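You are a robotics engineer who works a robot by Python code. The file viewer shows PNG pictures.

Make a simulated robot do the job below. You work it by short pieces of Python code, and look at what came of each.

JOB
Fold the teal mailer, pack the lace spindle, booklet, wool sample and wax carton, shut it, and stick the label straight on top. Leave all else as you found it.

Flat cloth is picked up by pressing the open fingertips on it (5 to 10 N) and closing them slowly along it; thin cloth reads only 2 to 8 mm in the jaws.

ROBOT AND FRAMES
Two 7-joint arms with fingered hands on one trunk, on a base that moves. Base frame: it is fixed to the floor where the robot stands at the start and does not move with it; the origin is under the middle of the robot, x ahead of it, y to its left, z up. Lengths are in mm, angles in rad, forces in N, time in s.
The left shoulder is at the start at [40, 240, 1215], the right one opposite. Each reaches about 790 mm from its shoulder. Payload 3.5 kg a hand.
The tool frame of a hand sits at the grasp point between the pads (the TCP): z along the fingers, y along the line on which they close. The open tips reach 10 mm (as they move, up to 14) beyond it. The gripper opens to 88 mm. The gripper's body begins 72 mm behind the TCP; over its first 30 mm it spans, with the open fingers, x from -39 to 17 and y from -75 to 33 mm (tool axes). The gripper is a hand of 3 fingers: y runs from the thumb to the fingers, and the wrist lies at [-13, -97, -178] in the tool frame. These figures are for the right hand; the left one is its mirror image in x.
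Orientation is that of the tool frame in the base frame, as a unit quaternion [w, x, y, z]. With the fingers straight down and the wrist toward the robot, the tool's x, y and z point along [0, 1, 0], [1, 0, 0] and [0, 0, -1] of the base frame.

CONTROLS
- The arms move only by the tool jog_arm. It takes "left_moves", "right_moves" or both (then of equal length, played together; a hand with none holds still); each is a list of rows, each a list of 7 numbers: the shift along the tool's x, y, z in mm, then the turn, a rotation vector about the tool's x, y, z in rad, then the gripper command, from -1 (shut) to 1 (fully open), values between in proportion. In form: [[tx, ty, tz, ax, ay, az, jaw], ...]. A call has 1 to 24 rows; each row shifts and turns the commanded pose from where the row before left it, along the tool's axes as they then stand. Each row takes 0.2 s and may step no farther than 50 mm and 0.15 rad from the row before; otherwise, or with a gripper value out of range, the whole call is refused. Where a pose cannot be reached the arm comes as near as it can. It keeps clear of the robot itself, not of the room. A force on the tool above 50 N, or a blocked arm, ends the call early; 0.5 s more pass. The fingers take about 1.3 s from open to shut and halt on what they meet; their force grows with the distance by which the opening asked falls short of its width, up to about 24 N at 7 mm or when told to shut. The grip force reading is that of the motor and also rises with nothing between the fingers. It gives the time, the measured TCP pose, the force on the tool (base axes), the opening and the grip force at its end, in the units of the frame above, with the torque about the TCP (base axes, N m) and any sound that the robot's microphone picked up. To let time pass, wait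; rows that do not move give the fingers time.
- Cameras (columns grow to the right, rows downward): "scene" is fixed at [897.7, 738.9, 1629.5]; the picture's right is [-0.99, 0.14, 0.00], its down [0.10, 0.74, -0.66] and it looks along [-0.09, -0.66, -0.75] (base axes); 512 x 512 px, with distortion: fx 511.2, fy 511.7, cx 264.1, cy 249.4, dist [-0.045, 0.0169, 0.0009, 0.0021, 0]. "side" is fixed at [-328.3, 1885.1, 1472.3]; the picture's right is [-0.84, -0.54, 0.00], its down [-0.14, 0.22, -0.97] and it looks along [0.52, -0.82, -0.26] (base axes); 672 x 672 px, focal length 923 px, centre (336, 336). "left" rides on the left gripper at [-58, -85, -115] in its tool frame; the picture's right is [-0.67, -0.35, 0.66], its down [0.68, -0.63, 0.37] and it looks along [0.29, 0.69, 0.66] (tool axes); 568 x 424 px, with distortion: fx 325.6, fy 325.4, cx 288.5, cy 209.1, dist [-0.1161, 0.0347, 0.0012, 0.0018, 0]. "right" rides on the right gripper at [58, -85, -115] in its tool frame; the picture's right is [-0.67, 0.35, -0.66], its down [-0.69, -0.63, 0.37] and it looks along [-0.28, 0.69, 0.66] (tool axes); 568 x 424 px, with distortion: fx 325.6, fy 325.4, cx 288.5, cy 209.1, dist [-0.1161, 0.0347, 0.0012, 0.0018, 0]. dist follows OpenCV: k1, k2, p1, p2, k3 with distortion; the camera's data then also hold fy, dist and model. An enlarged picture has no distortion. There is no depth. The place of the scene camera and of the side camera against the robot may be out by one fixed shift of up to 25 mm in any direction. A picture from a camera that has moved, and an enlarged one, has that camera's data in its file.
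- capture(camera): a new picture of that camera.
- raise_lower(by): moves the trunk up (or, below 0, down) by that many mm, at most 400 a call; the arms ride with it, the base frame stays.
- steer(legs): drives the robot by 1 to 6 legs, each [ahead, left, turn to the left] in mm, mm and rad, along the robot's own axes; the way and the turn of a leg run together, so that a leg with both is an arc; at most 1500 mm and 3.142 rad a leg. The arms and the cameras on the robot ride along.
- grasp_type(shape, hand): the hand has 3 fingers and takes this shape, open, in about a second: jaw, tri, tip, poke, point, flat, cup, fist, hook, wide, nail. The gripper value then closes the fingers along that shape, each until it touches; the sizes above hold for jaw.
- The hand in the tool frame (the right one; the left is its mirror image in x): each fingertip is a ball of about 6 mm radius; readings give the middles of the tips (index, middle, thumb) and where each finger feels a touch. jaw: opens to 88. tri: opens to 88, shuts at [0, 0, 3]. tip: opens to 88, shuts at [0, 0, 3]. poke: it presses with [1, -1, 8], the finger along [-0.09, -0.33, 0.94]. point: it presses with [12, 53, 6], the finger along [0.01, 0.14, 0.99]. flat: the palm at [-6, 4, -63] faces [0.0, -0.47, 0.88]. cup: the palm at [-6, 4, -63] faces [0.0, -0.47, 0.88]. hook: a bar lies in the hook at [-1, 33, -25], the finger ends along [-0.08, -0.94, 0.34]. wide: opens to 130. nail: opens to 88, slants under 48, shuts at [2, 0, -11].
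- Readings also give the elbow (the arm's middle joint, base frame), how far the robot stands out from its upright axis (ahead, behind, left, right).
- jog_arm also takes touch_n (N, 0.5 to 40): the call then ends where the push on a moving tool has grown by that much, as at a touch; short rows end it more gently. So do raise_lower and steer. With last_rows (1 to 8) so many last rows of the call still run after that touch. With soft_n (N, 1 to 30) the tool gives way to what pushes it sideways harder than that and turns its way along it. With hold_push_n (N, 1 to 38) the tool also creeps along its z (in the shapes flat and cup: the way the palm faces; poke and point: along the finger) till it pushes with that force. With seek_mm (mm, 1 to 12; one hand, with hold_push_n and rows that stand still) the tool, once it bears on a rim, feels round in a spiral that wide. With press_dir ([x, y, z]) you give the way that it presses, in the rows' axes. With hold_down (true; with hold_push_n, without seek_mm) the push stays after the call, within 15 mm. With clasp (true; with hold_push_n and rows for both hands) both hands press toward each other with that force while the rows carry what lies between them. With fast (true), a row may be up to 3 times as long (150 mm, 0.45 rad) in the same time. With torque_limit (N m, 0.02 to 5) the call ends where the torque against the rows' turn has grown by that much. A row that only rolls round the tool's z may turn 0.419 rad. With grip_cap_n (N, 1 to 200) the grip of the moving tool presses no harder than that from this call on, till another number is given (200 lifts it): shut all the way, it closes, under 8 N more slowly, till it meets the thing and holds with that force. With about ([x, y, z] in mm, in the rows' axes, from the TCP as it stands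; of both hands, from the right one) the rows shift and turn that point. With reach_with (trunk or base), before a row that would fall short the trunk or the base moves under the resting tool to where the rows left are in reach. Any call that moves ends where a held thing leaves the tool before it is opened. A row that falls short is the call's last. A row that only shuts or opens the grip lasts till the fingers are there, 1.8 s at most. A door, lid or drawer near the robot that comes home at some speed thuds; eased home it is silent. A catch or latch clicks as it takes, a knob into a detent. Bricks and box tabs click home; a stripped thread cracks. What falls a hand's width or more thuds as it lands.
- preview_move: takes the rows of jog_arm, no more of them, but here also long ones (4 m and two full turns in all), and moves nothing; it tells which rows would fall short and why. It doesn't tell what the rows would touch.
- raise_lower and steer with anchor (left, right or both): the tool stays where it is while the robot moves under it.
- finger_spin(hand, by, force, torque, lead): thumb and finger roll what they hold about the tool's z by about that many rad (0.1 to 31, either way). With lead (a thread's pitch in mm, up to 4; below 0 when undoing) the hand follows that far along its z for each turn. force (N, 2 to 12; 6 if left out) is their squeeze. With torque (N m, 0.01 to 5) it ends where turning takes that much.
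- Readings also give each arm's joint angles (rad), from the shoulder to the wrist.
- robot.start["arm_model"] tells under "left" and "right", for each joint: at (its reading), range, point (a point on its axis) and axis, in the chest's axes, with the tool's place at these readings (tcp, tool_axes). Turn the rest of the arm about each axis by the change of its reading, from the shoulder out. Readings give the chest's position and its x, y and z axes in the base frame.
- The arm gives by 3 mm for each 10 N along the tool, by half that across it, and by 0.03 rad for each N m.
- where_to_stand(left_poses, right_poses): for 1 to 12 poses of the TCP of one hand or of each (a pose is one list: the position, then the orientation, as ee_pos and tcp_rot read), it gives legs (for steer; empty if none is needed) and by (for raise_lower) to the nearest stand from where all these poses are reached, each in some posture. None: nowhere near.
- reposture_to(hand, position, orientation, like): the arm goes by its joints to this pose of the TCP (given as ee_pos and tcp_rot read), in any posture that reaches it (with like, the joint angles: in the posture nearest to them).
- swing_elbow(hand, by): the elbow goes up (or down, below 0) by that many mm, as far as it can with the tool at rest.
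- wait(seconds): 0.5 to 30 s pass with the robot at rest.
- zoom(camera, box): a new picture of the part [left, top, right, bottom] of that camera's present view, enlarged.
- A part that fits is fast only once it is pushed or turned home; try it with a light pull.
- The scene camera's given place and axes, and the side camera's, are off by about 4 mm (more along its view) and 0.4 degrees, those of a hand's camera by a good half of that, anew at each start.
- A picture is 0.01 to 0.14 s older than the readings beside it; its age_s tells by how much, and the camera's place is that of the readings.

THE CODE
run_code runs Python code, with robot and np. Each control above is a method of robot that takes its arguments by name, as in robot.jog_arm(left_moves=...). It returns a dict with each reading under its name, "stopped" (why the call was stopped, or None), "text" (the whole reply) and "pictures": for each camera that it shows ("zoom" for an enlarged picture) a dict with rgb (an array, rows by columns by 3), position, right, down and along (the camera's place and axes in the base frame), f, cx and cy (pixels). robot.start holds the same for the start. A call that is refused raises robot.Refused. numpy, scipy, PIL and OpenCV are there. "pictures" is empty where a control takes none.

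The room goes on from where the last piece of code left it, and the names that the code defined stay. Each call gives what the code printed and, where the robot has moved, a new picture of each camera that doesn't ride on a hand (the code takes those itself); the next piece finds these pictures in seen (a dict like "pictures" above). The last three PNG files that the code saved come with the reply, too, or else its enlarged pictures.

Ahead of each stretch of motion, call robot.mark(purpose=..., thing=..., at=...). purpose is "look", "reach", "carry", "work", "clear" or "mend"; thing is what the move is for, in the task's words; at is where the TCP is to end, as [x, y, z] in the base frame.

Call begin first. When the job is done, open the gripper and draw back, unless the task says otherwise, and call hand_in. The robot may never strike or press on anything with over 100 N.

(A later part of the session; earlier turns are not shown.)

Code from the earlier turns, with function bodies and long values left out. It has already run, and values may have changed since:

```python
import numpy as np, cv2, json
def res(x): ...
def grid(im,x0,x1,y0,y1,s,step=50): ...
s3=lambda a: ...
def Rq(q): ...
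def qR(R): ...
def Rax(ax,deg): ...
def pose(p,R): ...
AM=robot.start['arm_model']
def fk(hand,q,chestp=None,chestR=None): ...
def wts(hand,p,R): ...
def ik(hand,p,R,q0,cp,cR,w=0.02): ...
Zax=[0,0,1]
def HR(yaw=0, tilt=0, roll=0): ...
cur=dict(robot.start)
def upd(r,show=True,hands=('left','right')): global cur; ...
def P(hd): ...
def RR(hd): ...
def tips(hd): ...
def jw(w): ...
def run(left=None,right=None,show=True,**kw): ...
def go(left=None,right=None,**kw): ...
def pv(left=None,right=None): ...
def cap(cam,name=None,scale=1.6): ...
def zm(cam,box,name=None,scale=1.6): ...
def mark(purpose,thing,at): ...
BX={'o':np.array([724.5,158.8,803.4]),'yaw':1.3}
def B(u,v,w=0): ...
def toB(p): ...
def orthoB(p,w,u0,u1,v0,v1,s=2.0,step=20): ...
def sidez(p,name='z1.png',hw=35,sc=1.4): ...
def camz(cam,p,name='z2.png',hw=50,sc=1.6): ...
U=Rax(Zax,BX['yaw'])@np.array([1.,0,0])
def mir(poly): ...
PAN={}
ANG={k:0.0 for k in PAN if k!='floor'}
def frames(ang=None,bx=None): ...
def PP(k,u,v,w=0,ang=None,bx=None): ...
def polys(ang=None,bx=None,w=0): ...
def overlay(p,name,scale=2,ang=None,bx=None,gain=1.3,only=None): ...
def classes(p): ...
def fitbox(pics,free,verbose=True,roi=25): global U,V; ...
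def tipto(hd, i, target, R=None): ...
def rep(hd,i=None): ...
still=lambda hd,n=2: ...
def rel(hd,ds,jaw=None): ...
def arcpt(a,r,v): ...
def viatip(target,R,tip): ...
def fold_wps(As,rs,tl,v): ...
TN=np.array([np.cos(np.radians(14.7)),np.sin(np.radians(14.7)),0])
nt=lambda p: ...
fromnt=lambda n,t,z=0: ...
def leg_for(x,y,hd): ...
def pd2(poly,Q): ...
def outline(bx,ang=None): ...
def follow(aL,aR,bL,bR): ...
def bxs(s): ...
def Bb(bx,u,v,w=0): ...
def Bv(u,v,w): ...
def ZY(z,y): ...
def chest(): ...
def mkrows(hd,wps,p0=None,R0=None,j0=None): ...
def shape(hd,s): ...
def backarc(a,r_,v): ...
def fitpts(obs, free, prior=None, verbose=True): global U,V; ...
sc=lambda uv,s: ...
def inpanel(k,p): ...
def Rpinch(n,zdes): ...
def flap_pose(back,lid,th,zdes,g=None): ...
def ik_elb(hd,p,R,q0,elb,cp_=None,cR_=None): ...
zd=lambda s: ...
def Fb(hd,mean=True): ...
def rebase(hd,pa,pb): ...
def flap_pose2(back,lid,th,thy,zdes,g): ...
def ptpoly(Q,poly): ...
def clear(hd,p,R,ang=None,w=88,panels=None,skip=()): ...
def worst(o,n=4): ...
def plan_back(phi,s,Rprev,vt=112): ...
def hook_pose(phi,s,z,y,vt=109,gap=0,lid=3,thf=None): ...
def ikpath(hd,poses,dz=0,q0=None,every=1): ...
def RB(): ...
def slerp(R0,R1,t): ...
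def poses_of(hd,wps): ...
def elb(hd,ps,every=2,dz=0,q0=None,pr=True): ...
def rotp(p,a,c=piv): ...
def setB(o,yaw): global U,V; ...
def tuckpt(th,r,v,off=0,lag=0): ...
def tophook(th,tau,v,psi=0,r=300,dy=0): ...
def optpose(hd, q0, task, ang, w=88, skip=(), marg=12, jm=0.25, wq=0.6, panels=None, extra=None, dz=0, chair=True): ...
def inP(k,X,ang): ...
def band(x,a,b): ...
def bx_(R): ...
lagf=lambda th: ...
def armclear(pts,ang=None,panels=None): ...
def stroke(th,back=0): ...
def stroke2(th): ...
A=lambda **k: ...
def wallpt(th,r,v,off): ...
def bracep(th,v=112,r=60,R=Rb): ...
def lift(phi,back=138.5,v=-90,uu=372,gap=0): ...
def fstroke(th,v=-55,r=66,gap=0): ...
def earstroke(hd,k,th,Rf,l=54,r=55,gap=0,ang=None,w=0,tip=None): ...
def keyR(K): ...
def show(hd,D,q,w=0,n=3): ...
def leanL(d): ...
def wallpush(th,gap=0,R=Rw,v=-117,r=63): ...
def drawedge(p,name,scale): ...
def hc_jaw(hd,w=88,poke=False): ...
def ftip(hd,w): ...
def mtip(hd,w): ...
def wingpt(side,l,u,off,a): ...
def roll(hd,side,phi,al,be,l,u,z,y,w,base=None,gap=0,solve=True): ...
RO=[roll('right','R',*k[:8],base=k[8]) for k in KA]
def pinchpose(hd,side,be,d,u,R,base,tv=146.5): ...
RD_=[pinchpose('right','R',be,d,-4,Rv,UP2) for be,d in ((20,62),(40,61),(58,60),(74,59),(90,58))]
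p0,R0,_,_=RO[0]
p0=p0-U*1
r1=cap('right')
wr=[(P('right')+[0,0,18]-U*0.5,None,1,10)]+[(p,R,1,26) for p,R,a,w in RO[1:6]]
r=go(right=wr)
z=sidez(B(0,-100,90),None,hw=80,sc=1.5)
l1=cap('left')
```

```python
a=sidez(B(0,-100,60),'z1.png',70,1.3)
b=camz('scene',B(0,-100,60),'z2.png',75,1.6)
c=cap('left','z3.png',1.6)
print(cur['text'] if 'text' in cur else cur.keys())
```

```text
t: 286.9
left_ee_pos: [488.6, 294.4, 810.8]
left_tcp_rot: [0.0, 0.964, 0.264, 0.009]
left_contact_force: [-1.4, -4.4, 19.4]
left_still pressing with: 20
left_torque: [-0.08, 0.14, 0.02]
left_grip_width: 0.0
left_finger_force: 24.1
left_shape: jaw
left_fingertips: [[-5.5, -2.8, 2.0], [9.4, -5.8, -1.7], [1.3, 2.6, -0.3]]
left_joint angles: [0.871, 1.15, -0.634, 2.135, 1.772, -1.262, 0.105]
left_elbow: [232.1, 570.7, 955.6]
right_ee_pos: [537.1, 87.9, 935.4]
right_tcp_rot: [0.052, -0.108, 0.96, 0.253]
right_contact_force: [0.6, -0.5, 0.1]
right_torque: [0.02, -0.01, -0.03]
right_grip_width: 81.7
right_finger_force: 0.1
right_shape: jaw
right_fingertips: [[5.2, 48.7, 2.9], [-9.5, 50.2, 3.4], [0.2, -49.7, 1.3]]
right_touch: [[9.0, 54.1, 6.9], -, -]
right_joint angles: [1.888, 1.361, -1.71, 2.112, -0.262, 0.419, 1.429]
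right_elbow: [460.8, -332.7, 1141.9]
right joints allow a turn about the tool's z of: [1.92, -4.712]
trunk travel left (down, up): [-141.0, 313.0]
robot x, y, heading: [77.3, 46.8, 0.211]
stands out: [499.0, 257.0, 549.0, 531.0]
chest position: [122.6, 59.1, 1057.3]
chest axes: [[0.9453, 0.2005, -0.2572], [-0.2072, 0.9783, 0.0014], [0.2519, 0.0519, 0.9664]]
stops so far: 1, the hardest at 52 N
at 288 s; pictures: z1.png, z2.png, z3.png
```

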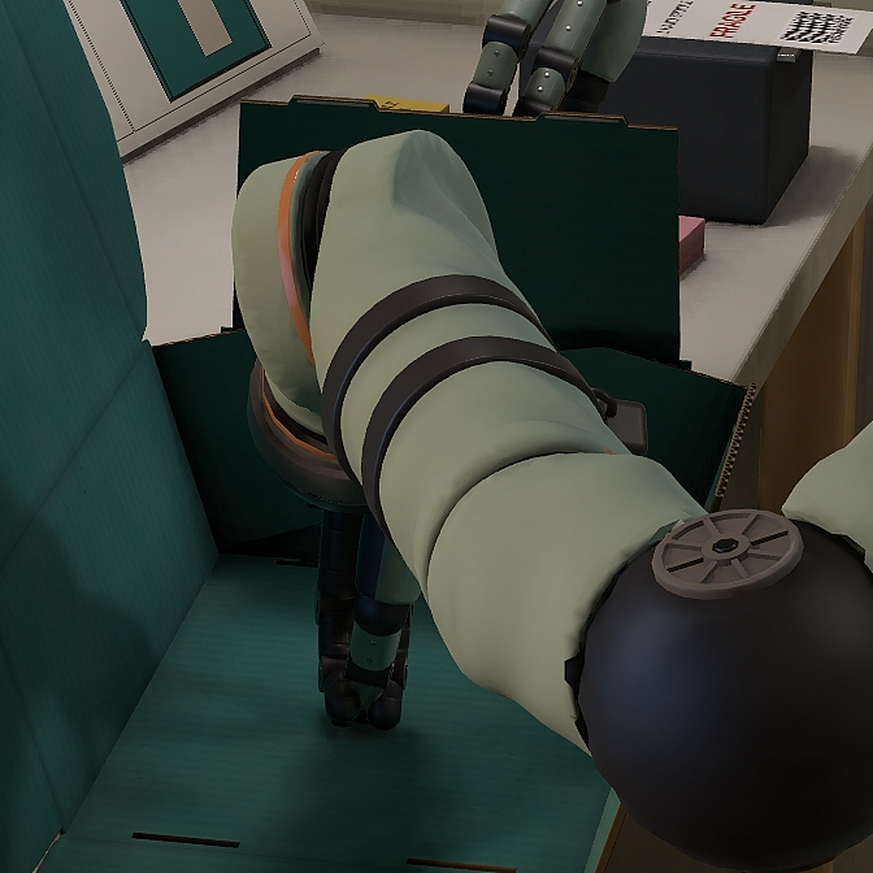

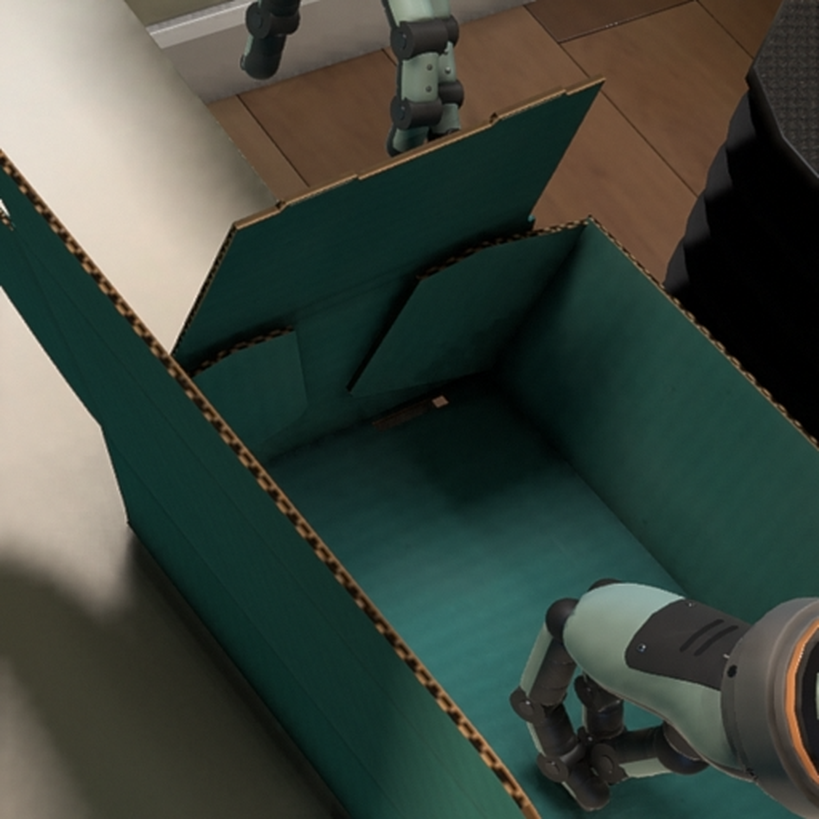

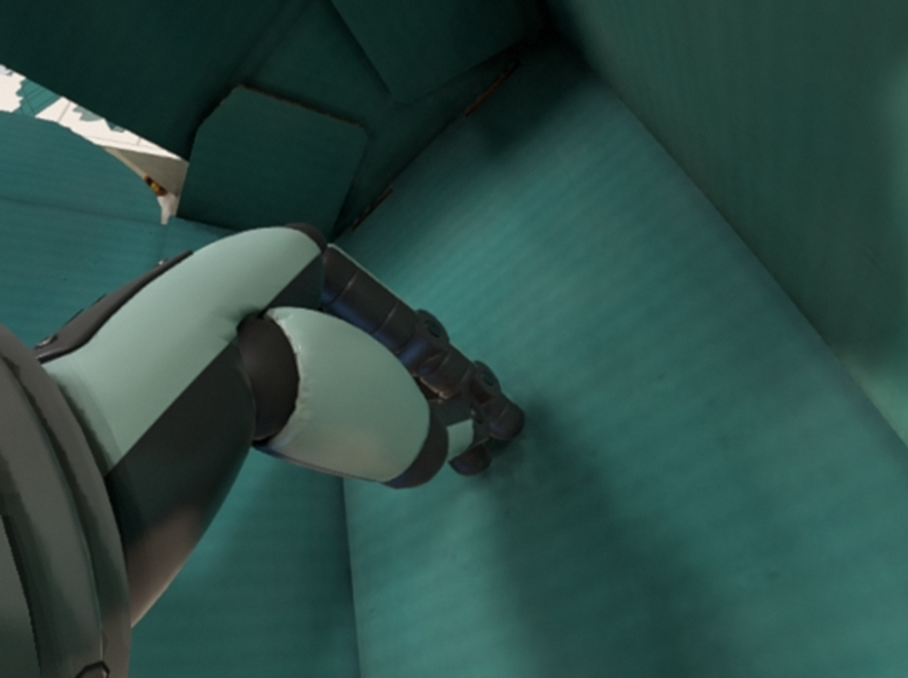

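```python
mark('work','teal mailer',RO[7][0])
r=go(right=[(RO[6][0],RO[6][1],jw(RO[6][3]),-3),(RO[7][0],RO[7][1],jw(RO[7][3]),-3)])
print(r['text'])
a=sidez(B(0,-100,60),'z1.png',70,1.3)
b=camz('scene',B(0,-100,60),'z2.png',75,1.6)
c=cap('left','z3.png',1.6)
```

```text
t 289.4 stopped: None
 left pos [488.6, 294.4, 810.8] F [-0.4, -3.9, 19.0] T [-0.08, 0.13, 0.0] w 0.0 g 24.1
 right pos [526.9, 137.5, 930.4] F [0.6, -1.0, 2.0] T [0.12, 0.06, 0.0] w 80.0 g 0.0
  left_still pressing with: 20
  right_touch: [[8.3, 53.6, 7.1], [-5.7, 51.6, 9.5], None]
  right joints allow a turn about the tool's z of: [3.142, -6.283]
  stops so far: 1, the hardest at 52 N
t: 289.4
left_ee_pos: [488.6, 294.4, 810.8]
left_tcp_rot: [0.0, 0.964, 0.264, 0.009]
left_contact_force: [-0.4, -3.9, 19.0]
left_still pressing with: 20
left_torque: [-0.08, 0.13, 0.0]
left_grip_width: 0.0
left_finger_force: 24.1
left_shape: jaw
left_fingertips: [[-5.5, -2.8, 2.0], [9.4, -5.8, -1.7], [0.6, 3.6, -1.5]]
left_joint angles: [0.871, 1.15, -0.634, 2.135, 1.77, -1.262, 0.105]
left_elbow: [232.1, 570.7, 955.6]
right_ee_pos: [526.9, 137.5, 930.4]
right_tcp_rot: [0.038, -0.155, 0.978, 0.136]
right_contact_force: [0.6, -1.0, 2.0]
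right_torque: [0.12, 0.06, 0.0]
right_grip_width: 80.0
right_finger_force: 0.0
right_shape: jaw
right_fingertips: [[5.2, 48.7, 2.9], [-8.5, 47.9, 4.0], [-0.1, -49.4, 2.6]]
right_touch: [[8.3, 53.6, 7.1], [-5.7, 51.6, 9.5], -]
right_joint angles: [2.231, 1.075, -1.97, 1.997, -0.38, 0.435, 1.707]
right_elbow: [485.9, -245.5, 1205.0]
right joints allow a turn about the tool's z of: [3.142, -6.283]
trunk travel left (down, up): [-141.0, 313.0]
robot x, y, heading: [77.3, 46.8, 0.211]
stands out: [521.0, 257.0, 549.0, 450.0]
chest position: [122.5, 59.1, 1057.3]
chest axes: [[0.9454, 0.2005, -0.2571], [-0.2071, 0.9783, 0.0014], [0.2518, 0.0519, 0.9664]]
stops so far: 1, the hardest at 52 N
at 289 s; pictures: scene, side, z1.png, z2.png, z3.png
```

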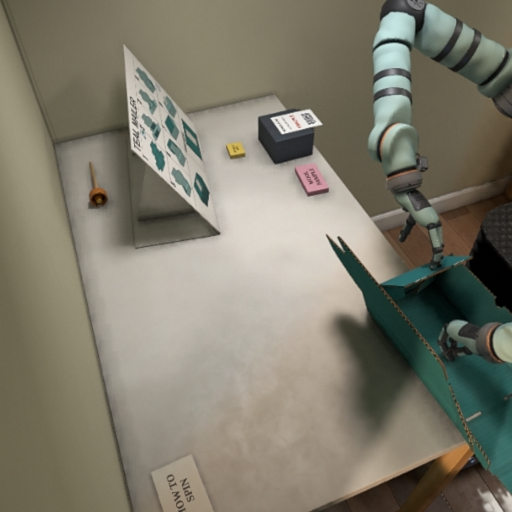

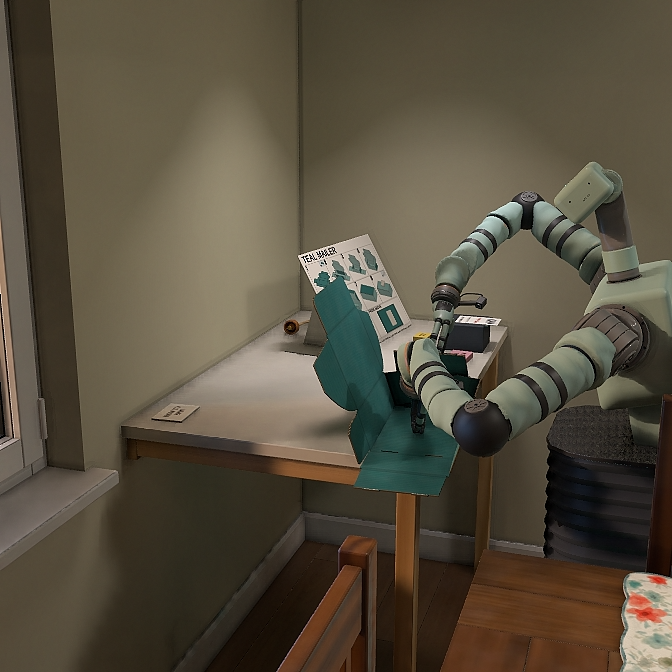

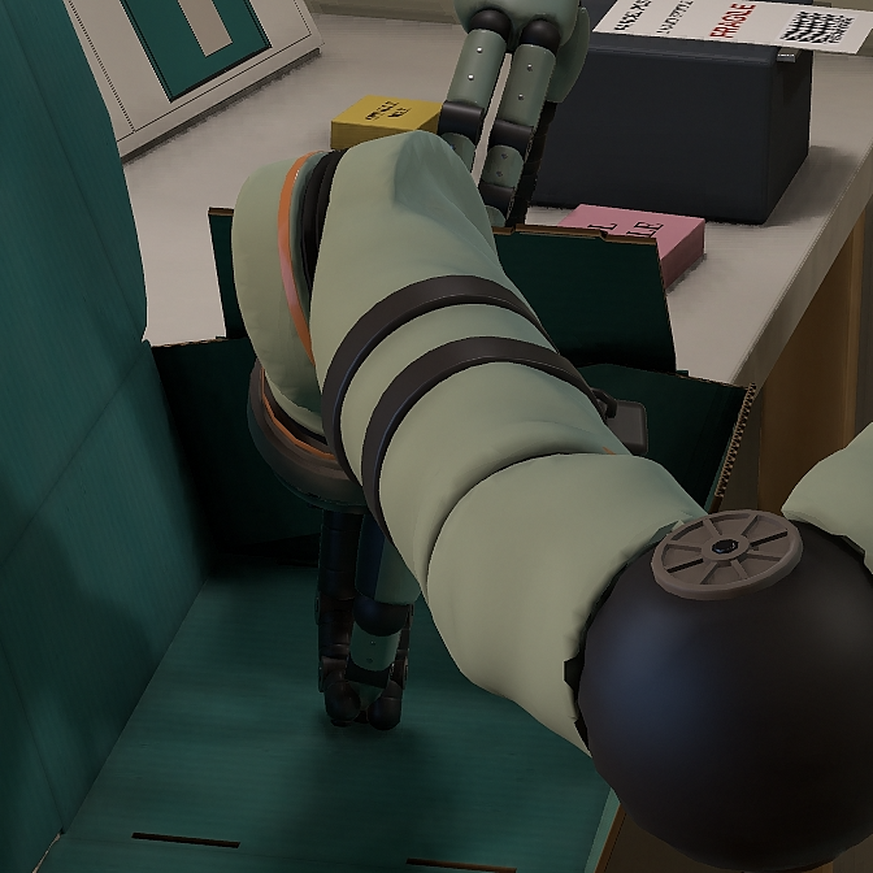

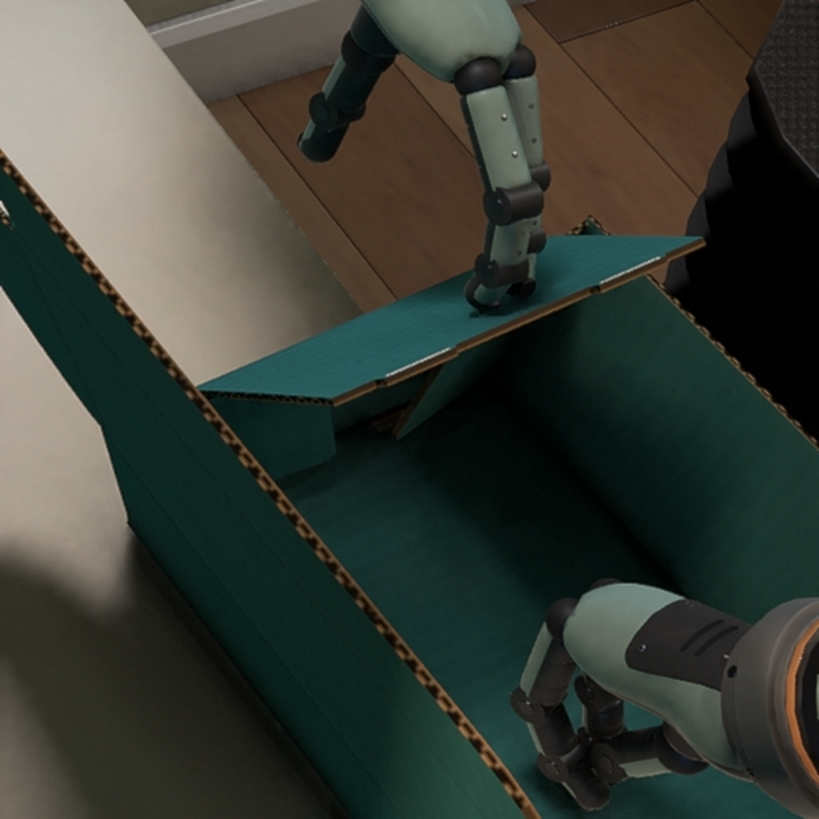

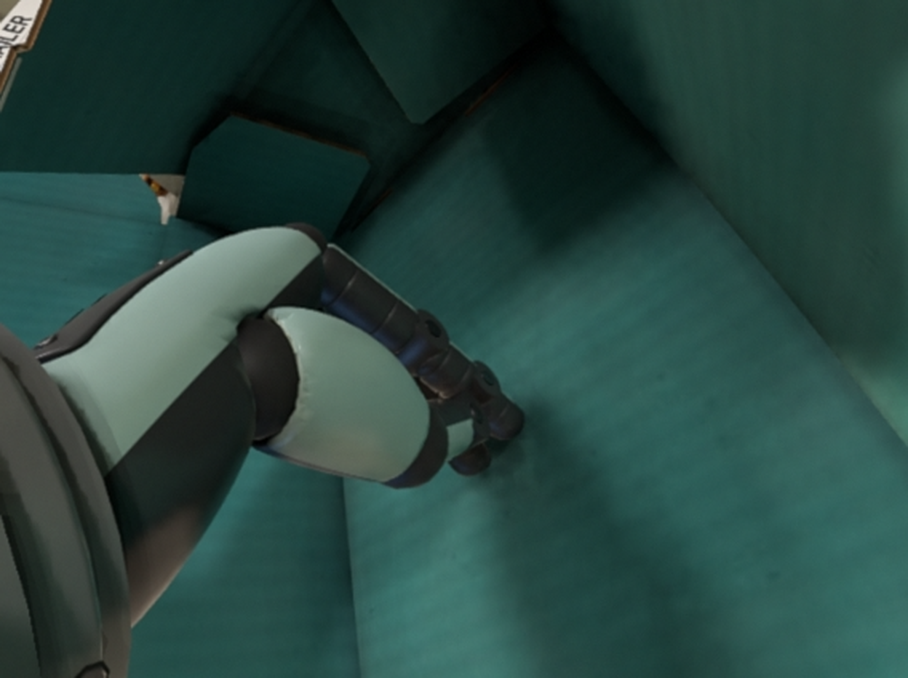

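```python
print({k:(v[0],v[1],v[2],np.round(v[3],1).tolist()) for k,v in PAN.items() if k in('iR','tR','sR','efR','ebR','front','back','floor','lid','flR','tuck')})
ANG.update(front=70,back=70,sR=100,tR=35,iR=0,efR=100,ebR=100)
pr=cap('right','z4.png',1.6)
overlay(b,'o1.png',1.6); overlay(c,'o2.png',1.6); overlay(pr,'o3.png',1.6)
```

```text
{'floor': (None, None, None, [[-81.5, -138.5], [81.5, -138.5], [81.5, 138.5], [-81.5, 138.5]]), 'front': ('floor', (-81.5, 0), (0, 1, 0), [[-81.5, -134.5], [-81.5, 134.5], [-164.0, 136.0], [-164.0, 11.0], [-158.5, 9.5], [-154.5, 5.5], [-153.0, 0.0], [-154.5, -5.5], [-158.5, -9.5], [-164.0, -11.0], [-164.0, -136.0]]), 'back': ('floor', (81.5, 0), (0, -1, 0), [[81.5, -134.5], [81.5, 134.5], [165.0, 136.0], [165.0, -136.0]]), 'lid': ('back', (165, 0), (0, -1, 0), [[165, -127], [165, 127], [325, 127], [325, -127]]), 'tuck': ('lid', (325, 0), (0, -1, 0), [[325.0, -122.5], [325.0, 122.5], [383.0, 122.5], [396.0, 117.0], [401.5, 104.0], [401.5, -104.0], [396.0, -117.0], [383.0, -122.5]]), 'efR': ('front', (0, -134.5), (-1, 0, 0), [[-84.5, -134.5], [-84.5, -208.0], [-88.0, -212.0], [-146.5, -212.0], [-158.5, -188.0], [-162.5, -134.5]]), 'ebR': ('back', (0, -134.5), (-1, 0, 0), [[84.5, -134.5], [84.5, -208.0], [88.0, -212.0], [146.5, -212.0], [158.5, -188.0], [162.5, -134.5]]), 'flR': ('lid', (0, -127), (-1, 0, 0), [[168, -127], [170, -140], [176, -155], [188, -170], [208, -186], [236, -201], [292, -201], [318, -127]]), 'sR': ('floor', (0, -138.5), (-1, 0, 0), [[-82.5, -138.5], [82.5, -138.5], [82.5, -222.0], [-82.5, -222.0]]), 'tR': ('sR', (0, -222), (-1, 0, 0), [[-79.0, -222.0], [79.0, -222.0], [79.0, -229.5], [-79.0, -229.5]]), 'iR': ('tR', (0, -229.5), (-1, 0, 0), [[-79.0, -229.5], [79.0, -229.5], [75.5, -309.5], [59.0, -309.5], [57.0, -313.0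], [30.0, -313.0], [28.0, -309.5], [-28.0, -309.5], [-30.0, -313.0], [-57.0, -313.0], [-59.0, -309.5], [-75.5, -309.5]])}
at 289 s; pictures: o1.png, o2.png, o3.png
```

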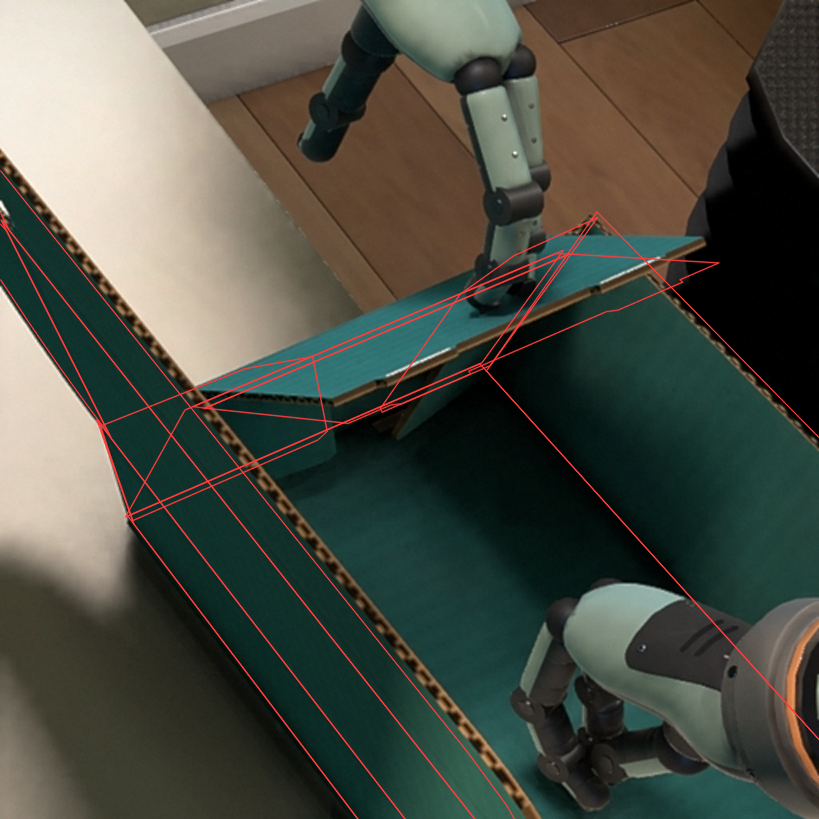

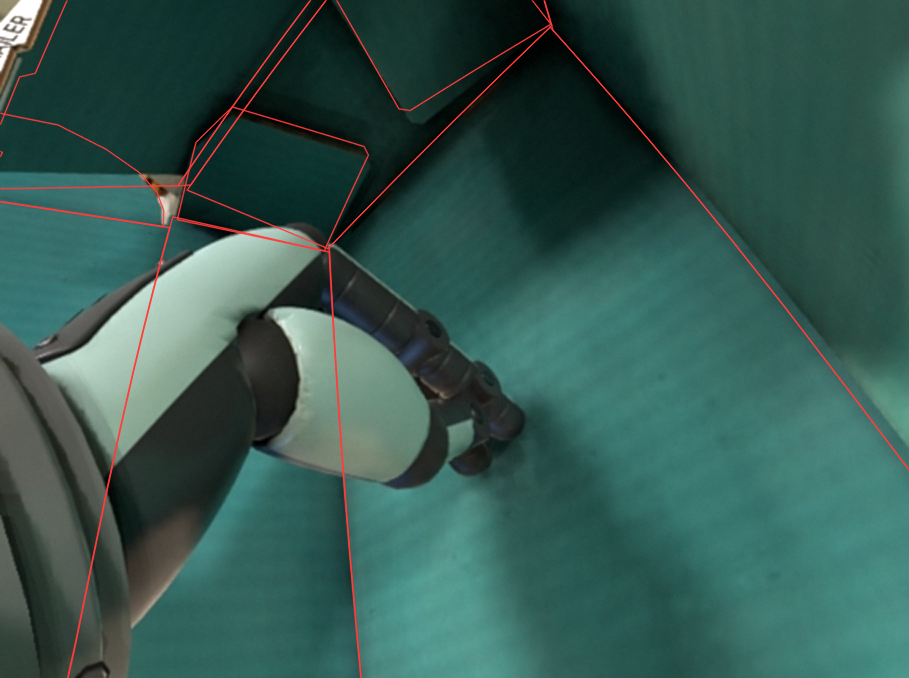

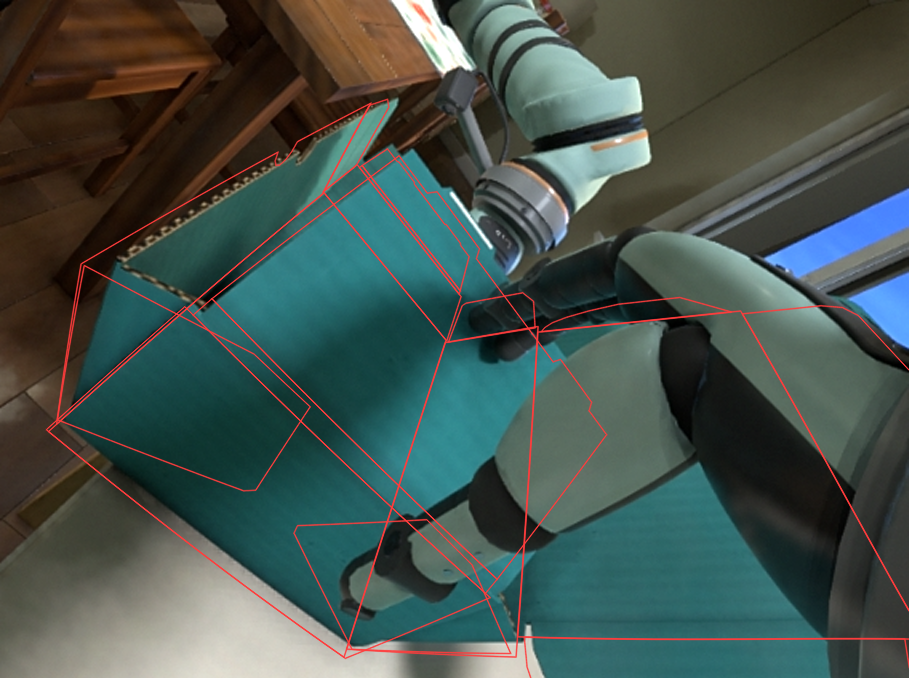

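```python
s=1.6
fitpts([(b,sc((705,241),s),'iR',(-75.5,-309.5,-1.5)),(b,sc((333,402),s),'iR',(75.5,-309.5,-1.5)),(b,sc((590,218),s),'front',(-164,-136,-1.5)),
(b,sc((399,437),s),'efR',(-86,-210,-1.5)),(b,sc((332,458),s),'ebR',(86,-210,-1.5)),
(pr,sc((121,260),s),'front',(-164,-136,-1.5)),(pr,sc((203,310),s),'sR',(-82.5,-222,-1.5)),(pr,sc((395,100),s),'front',(-164,136,-1.5)),
(c,sc((415,123),s),'efR',(-86,-210,0)),(c,sc((368,160),s),'ebR',(86,-210,0)),(c,sc((232,116),s),'ebR',(146.5,-212,0)),
(a,sc((656,239),1.3),'iR',(-75.5,-309.5,-1.5)),(a,sc((209,210),1.3),'iR',(75.5,-309.5,-1.5)),(a,sc((753,385),1.3),'front',(-164,-136,-1.5)),(a,sc((150,345),1.3),'back',(165,-136,-1.5))],['x','y','yaw','front','back','efR','ebR','sR','tR'])
overlay(b,'o1.png',1.6); overlay(a,'o2.png',1.3); overlay(pr,'o3.png',1.6)
```

```text
fit [494.7 273.  803.4] 18.13 {'front': np.float64(74.0), 'back': np.float64(71.0), 'lid': np.float64(-3.8), 'efL': np.float64(0.3), 'ebL': np.float64(-3.2), 'flL': np.float64(-17.5), 'efR': np.float64(103.4), 'ebR': np.float64(101.4), 'sR': np.float64(95.6), 'tR': np.float64(35.2)} res [ 2.3  1.3  4.   3.   1.9  2.3  4.7 11.4  3.6  1.8  0.7  0.6  1.4  1.5  1.1]
at 289 s; pictures: o1.png, o2.png, o3.png
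```

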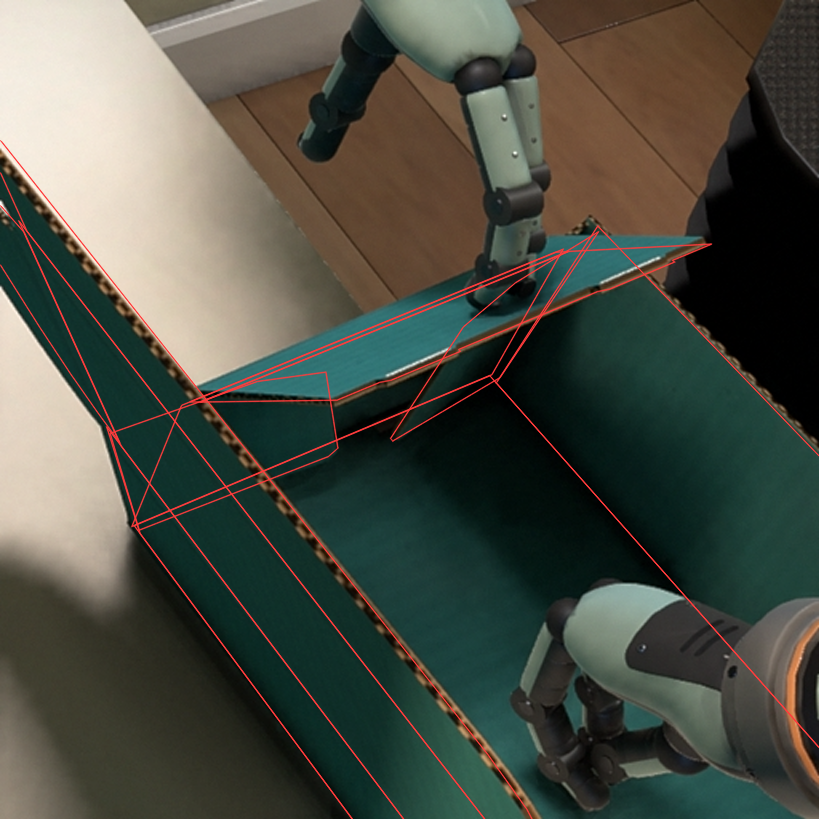

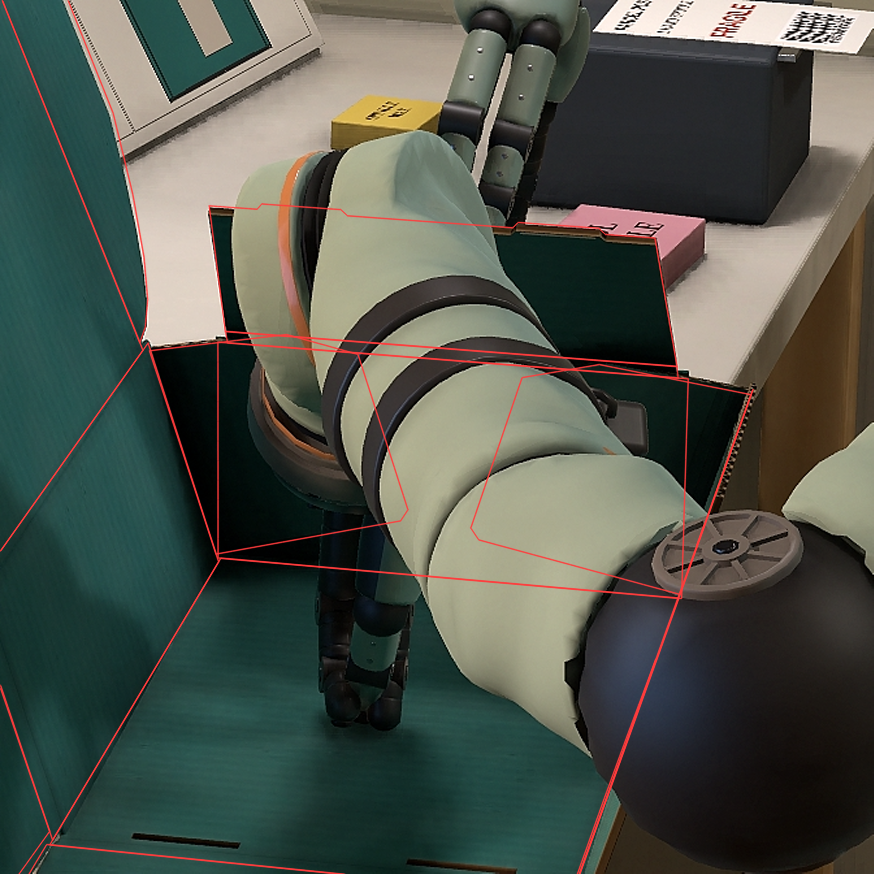

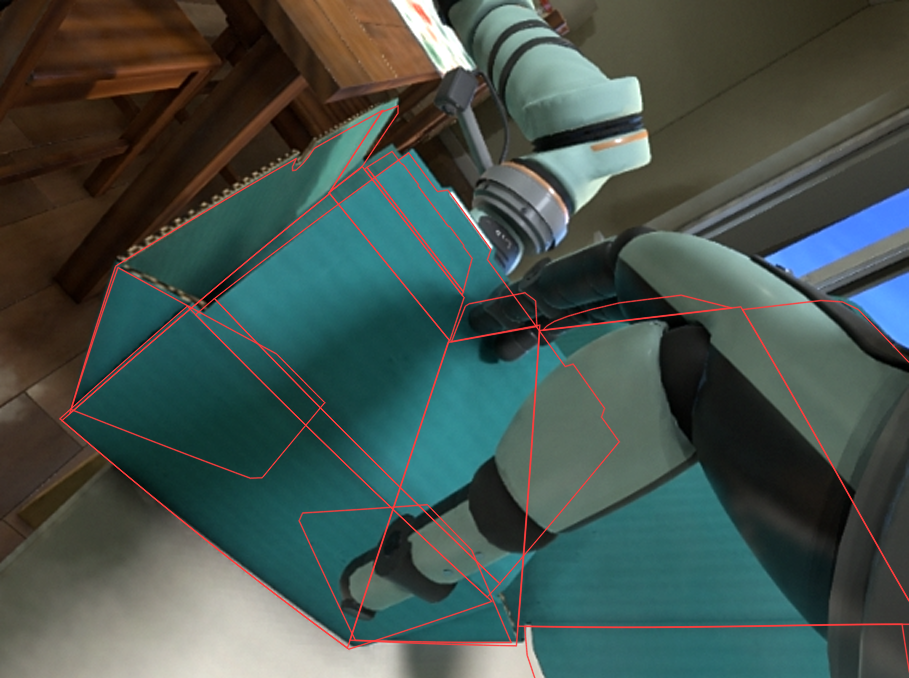

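```python
rep('right')
print(worst(clear('right',P('right'),RR('right'),ANG,86),4))
print([ (np.round(frames()['iR'][0].T@(t-frames()['iR'][1]),1)) for t in tips('right')])
```

```text
right tips(tool) [[5.2, 48.7, 2.9], [-8.5, 47.9, 4.0], [-0.1, -49.4, 2.6]] in box frame [array([-17. , -90.9, 136. ]), array([ -3.3, -91.6, 136.3]), array([ -10.5, -185.9,  112. ])]
[('m3/iR', -0.8), ('i3/iR', -0.7), ('i2/iR', 11.1), ('m2/iR', 11.2)]
[array([ -17. , -289. ,   -7.2]), array([  -3.3, -288.7,   -8. ]), array([ -10.5, -208.6,  -63.4])]
at 289 s; pictures: none, as the robot has not moved
```

```python
THB=np.array([0,-49.7,1.5]); FM=np.array([-2,49.3,3.1])
def Rh(yaw,dn,roll=0):
    # handshake orientation in box frame: z to the left and down by dn, y ahead; yaw about w; roll about own z
    R=ZY([0,np.cos(np.radians(dn)),-np.sin(np.radians(dn))],[1,0,0])
    return RB()@Rax(Zax,yaw)@R@Rax(Zax,roll)
def atip(X,R,t): return B(*X)-R@t
base=dict(ANG); base.update(sR=91,tR=12,efR=91,ebR=91)
def AA(**k):
    a=dict(base); a.update(k); return a
E={}
R1=ZY(RB()@np.array([0.15,0.5,-0.85]),RB()@np.array([0.3,0.85,0.45]))
E['a']=(atip((0,-135,128),R1,FM),R1,AA(tR=14))
R2=ZY(RB()@np.array([0.1,0.72,-0.68]),RB()@np.array([0.8,0.4,0.45]))
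E['b']=(atip((18,-145,88),R2,FM),R2,AA())
R3=Rh(6,22); E['c']=(atip((40,-145.5,56),R3,FM),R3,AA())
R4=Rh(-2,16); E['d']=(atip((-30,-145.5,52),R4,THB),R4,AA())
R5=Rh(-2,16); E['e']=(atip((16,-145.5,52),R5,THB),R5,AA())
R6=Rh(11,16); E['f']=(atip((17,-145.5,52),R6,THB),R6,AA())
E['g']=(atip((-10,-145.5,52),R6,THB),R6,AA(back=92))
q=np.array(cur['right_joint angles'])
q=show('right',E,q,88,4)
for k,(p,R,a) in E.items(): print(k,[toB(p+R@t).round(1) for t in (FM,THB)])
```

```text
a [ -16. -176.  105.] 0.0 [ 1.71  1.32 -1.62  2.15 -0.21  0.19  1.63] elb [ 372. -442.] 1109 wr [ -59. -347.  206.] [('i3/iR', 1.3), ('m3/iR', 4.2), ('i2/iR', 10.7), ('m2/iR', 14.6)] [('wrist/iR', 132.7)]
b [ -23. -164.   67.] 0.0 [ 1.16  1.24 -1.24  2.26 -0.07 -0.28  2.08] elb [ 349. -458.] 1006 wr [-110. -334.  134.] [('i3/iR', -0.6), ('i3/tR', -0.4), ('i3/sR', 3.9), ('m3/sR', 4.7)] [('wrist/tR', 108.7)]
c [  -9. -153.   59.] 0.0 [ 1.13  1.16 -1.22  2.14  0.26 -0.21  2.41] elb [ 357. -448.] 987 wr [ -87. -332.  114.] [('i3/sR', -0.9), ('i3/ebR', 3.0), ('m3/sR', 3.0), ('m3/ebR', 7.1)] [('wrist/sR', 101.9)]
d [  20. -149.   52.] 0.0 [ 0.93  1.02 -1.02  2.08  0.18 -0.29  2.48] elb [ 344. -434.] 930 wr [ -83. -320.   89.] [('t3/sR', 0.9), ('i3/sR', 2.1), ('m3/sR', 4.8), ('t3/efR', 5.1)] [('wrist/sR', 92.0)]
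e [  66. -149.   52.] 0.0 [ 1.06  0.98 -1.09  1.9   0.2  -0.19  2.46] elb [ 371. -417.] 943 wr [ -37. -320.   89.] [('t3/sR', 0.9), ('t3/ebR', 5.5), ('i3/back', 9.4), ('i3/ebR', 10.2)] [('wrist/sR', 92.0)]
f [  66. -137.   52.] 0.0 [ 1.28  0.98 -1.32  1.73  0.1   0.19  2.46] elb [ 403. -403.] 983 wr [   4. -327.   89.] [('t3/sR', 1.0), ('i3/back', 3.9), ('t3/ebR', 5.4), ('i3/ebR', 5.9)] [('wrist/flR', 90.8)]
g [  39. -137.   52.] 0.0 [ 1.22  1.02 -1.28  1.85  0.11  0.11  2.45] elb [ 389. -416.] 977 wr [ -23. -327.   89.] [('i3/back', -0.4), ('m3/back', 0.6), ('i3/sR', 0.9), ('t3/sR', 1.0)] [('wrist/flR', 81.4)]
a [array([  -0., -135.,  128.]), array([ -30.4, -214.7,   77.6])]
b [array([  18., -145.,   88.]), array([ -62. , -180.1,   41.4])]
c [array([  40. , -145.5,   56. ]), array([ -58.4, -156.6,   58.5])]
d [array([  69. , -148. ,   49.6]), array([ -30. , -145.5,   52. ])]
e [array([ 115. , -148. ,   49.6]), array([  16. , -145.5,   52. ])]
f [array([ 114. , -125.6,   49.6]), array([  17. , -145.5,   52. ])]
g [array([  87. , -125.6,   49.6]), array([ -10. , -145.5,   52. ])]
at 289 s; pictures: none, as the robot has not moved
```

```python
print(np.round(AM['right']['range'],2))
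E={}
E['a']=(atip((-10,-132,128),R1,FM),R1,AA(tR=14))
E['b']=(atip((-17,-145,90),R2,FM),R2,AA())
R3=Rh(2,24); E['c']=(atip((-20,-145.8,64),R3,FM),R3,AA())
R4=Rh(-12,22); E['d']=(atip((-20,-146,62),R4,FM),R4,AA())
E['e']=(atip((9,-146,62),R4,FM),R4,AA(front=91))
q=np.array(cur['right_joint angles'])
q=show('right',E,q,88,4)
for k,(p,R,a) in E.items(): print(k,[toB(p+R@t).round(1) for t in (FM,THB)])
r=pv(right=[(E[k][0],E[k][1],1,-2) for k in 'abcde'])
```

```text
[[-1.15  2.97]
 [-0.4   2.57]
 [-2.57  2.57]
 [ 0.03  2.51]
 [-2.86  2.86]
 [-2.86  2.86]
 [-3.    3.  ]]
a [ -26. -173.  105.] 0.0 [ 1.71  1.33 -1.62  2.19 -0.23  0.15  1.66] elb [ 369. -444.] 1110 wr [ -69. -344.  206.] [('i3/iR', -1.6), ('m3/iR', 1.3), ('i2/iR', 7.8), ('m2/iR', 11.7)] [('wrist/iR', 129.8)]
b [ -58. -164.   69.] 0.0 [ 1.13  1.29 -1.26  2.39 -0.15 -0.37  2.17] elb [ 335. -468.] 1011 wr [-145. -334.  136.] [('i3/iR', -0.1), ('i3/tR', 0.7), ('m3/tR', 5.2), ('m3/sR', 5.3)] [('wrist/front', 111.7)]
c [ -69. -150.   67.] 0.0 [ 1.01  1.22 -1.16  2.42  0.18 -0.52  2.59] elb [ 330. -464.] 980 wr [-160. -320.  128.] [('i3/sR', -0.8), ('i3/efR', 3.4), ('m3/sR', 3.7), ('i3/tR', 5.6)] [('wrist/front', 99.3)]
d [ -69. -138.   65.] 0.0 [ 0.47  0.75 -0.67  2.49  0.45 -1.    2.17] elb [ 251. -400.] 824 wr [-199. -284.  120.] [('i3/sR', -0.4), ('i3/efR', 3.8), ('m3/sR', 3.8), ('t2/front', 6.5)] [('wrist/front', 79.7)]
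e [ -40. -138.   65.] 0.0 [ 0.55  0.75 -0.66  2.4   0.5  -0.96  2.16] elb [ 273. -398.] 831 wr [-170. -284.  120.] [('t3/sR', -1.9), ('t2/sR', -1.1), ('i3/sR', -0.4), ('t3/front', 0.4)] [('wrist/sR', 75.1)]
a [array([ -10., -132.,  128.]), array([ -40.4, -211.7,   77.6])]
b [array([ -17., -145.,   90.]), array([ -97. , -180.1,   43.4])]
c [array([ -20. , -145.8,   64. ]), array([-118.9, -149.9,   66.5])]
d [array([ -20., -146.,   62.]), array([-117. , -126.1,   64.5])]
e [array([   9., -146.,   62.]), array([ -88. , -126.1,   64.5])]
18 rows: every row is in reach
right fingertips at the last pose, as now bent (base frame): [[547.0, 139.0, 872.0], [548.0, 134.0, 858.0], [451.0, 126.0, 867.0]]
at 289 s; pictures: scene, side
```

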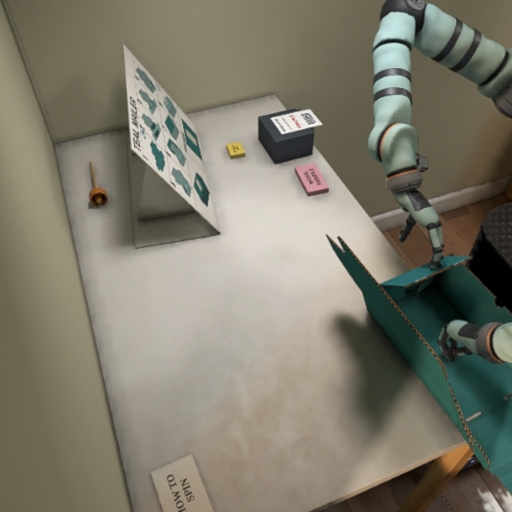

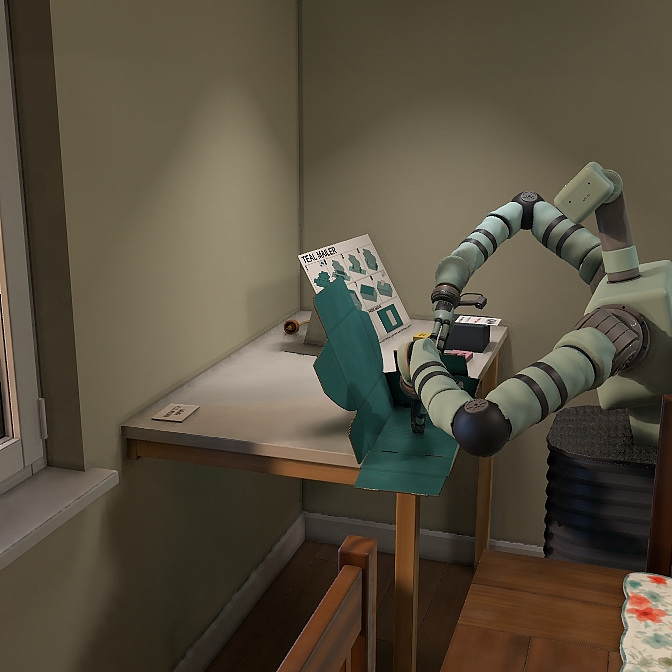

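```python
R2=ZY(RB()@np.array([0.05,0.8,-0.58]),RB()@np.array([0.8,0.35,0.45]))
E['a']=(atip((-8,-132.5,128),R1,FM),R1,AA(tR=14))
E['b']=(atip((-14,-145,92),R2,FM),R2,AA())
R3=Rh(1,12); E['c']=(atip((-18,-145.8,66),R3,FM),R3,AA())
R4=Rh(-10.5,8); E['d']=(atip((-17,-146,64),R4,FM),R4,AA())
E['e']=(atip((9.5,-146,64),R4,FM),R4,AA(front=91))
q=np.array(cur['right_joint angles'])
q=show('right',E,q,88,4)
for k,(p,R,a) in E.items(): print(k,[toB(p+R@t).round(1) for t in (FM,THB)])
# path check with interpolation
prev=(P('right'),RR('right'))
for k in 'abcd':
    for f in (0.33,0.66):
        p=prev[0]+(E[k][0]-prev[0])*f; R=slerp(prev[1],E[k][1],f)
        print(k,f,[toB(p+R@t).round(1) for t in (FM,THB)])
    prev=E[k][:2]
```

```text
a [ -24. -173.  105.] 0.0 [ 1.71  1.32 -1.62  2.18 -0.22  0.16  1.66] elb [ 370. -443.] 1110 wr [ -67. -344.  206.] [('i3/iR', -1.1), ('m3/iR', 1.8), ('i2/iR', 8.3), ('m2/iR', 12.2)] [('wrist/iR', 130.3)]
b [ -55. -162.   71.] 0.0 [ 0.92  1.23 -1.04  2.32 -0.12 -0.21  2.08] elb [ 316. -469.] 970 wr [-136. -342.  119.] [('i3/iR', 1.2), ('i3/tR', 3.0), ('m3/tR', 4.9), ('m3/sR', 5.3)] [('wrist/sR', 113.6)]
c [ -67. -149.   69.] 0.0 [ 0.67  1.09 -0.89  2.35  0.13 -0.33  2.45] elb [ 286. -458.] 911 wr [-161. -328.   93.] [('i3/sR', 0.7), ('m3/sR', 2.4), ('i3/tR', 4.7), ('i3/efR', 5.4)] [('wrist/front', 100.7)]
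d [ -66. -140.   66.] 0.0 [ 0.47  0.87 -0.78  2.4  -0.01 -0.57  2.52] elb [ 246. -425.] 845 wr [-194. -297.   79.] [('i3/sR', 1.3), ('m3/sR', 2.2), ('t3/front', 5.5), ('t3/efR', 5.6)] [('wrist/front', 84.2)]
e [ -39. -140.   66.] 0.0 [ 0.54  0.87 -0.78  2.32  0.03 -0.54  2.52] elb [ 267. -421.] 850 wr [-167. -297.   79.] [('t3/sR', -1.7), ('t3/front', 0.4), ('t3/efR', 0.5), ('i3/sR', 1.3)] [('wrist/sR', 81.3)]
a [array([  -8. , -132.5,  128. ]), array([ -38.4, -212.2,   77.6])]
b [array([ -14., -145.,   92.]), array([ -95.7, -175.8,   45.3])]
c [array([ -18. , -145.8,   66. ]), array([-117. , -148.7,   68.3])]
d [array([ -17., -146.,   64.]), array([-114.6, -129.2,   66.2])]
e [array([   9.5, -146. ,   64. ]), array([ -88.1, -129.2,   66.2])]
a 0.33 [array([  -9.1, -103.3,  134.3]), array([ -20. , -195.9,  100.9])]
a 0.66 [array([  -8.5, -117.2,  131.4]), array([ -29.2, -204.4,   89.2])]
b 0.33 [array([  -8.9, -135.4,  118.8]), array([ -58.5, -201.4,   64.1])]
b 0.66 [array([ -10.6, -139.7,  106.9]), array([ -77.7, -189.2,   53.4])]
c 0.33 [array([ -13.5, -146.2,   84.6]), array([-104.7, -165.9,   51.5])]
c 0.66 [array([ -14.7, -146.5,   75.9]), array([-111.8, -156.9,   59.2])]
d 0.33 [array([ -17.5, -145.9,   65.4]), array([-116.4, -142.2,   67.5])]
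d 0.66 [array([ -17.1, -145.9,   64.8]), array([-115.6, -135.8,   66.8])]
at 289 s; pictures: none, as the robot has not moved
```

```python
mark('work','teal mailer',E['d'][0])
r=go(right=[(E['a'][0],E['a'][1],1,-3),(E['b'][0],E['b'][1],1,-3),(E['c'][0],E['c'][1],1,-3),(E['d'][0],E['d'][1],1,-2)])
rep('right'); print(cur['right_joint angles'],cur['right_elbow'])
ANG.update(sR=91,tR=12,efR=91,ebR=91)
a=sidez(B(0,-100,60),'z1.png',70,1.3)
b=camz('scene',B(0,-100,60),'z2.png',75,1.6)
c=cap('left'); pr=cap('right')
overlay(b,'o1.png',1.6); overlay(c,'o2.png',1.6); overlay(pr,'o3.png',1.6)
```

```text
t 293.3 stopped: None
 left pos [488.7, 294.4, 810.7] F [-1.1, -3.5, 19.8] T [-0.09, 0.11, 0.01] w 0.0 g 24.4
 right pos [475.2, 118.8, 869.2] F [-0.3, -0.7, 0.5] T [0.0, -0.03, -0.04] w 86.6 g 0.1
  left_still pressing with: 20
  right_touch: [[5.2, 47.6, 7.2], None, None]
  right joints allow a turn about the tool's z of: [1.047, -5.411]
  stops so far: 1, the hardest at 52 N
right tips(tool) [[4.9, 49.5, 3.1], [-10.2, 50.1, 2.5], [-0.1, -49.8, 1.3]] in box frame [array([ -17.1, -145.7,   70. ]), array([ -17.1, -148.6,   55.2]), array([-115.2, -130.2,   65.7])]
[0.396, 0.808, -0.698, 2.407, 0.155, -0.576, 2.302] [326.5, -341.5, 827.4]
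at 293 s; pictures: scene, side, o1.png, o2.png, o3.png
```

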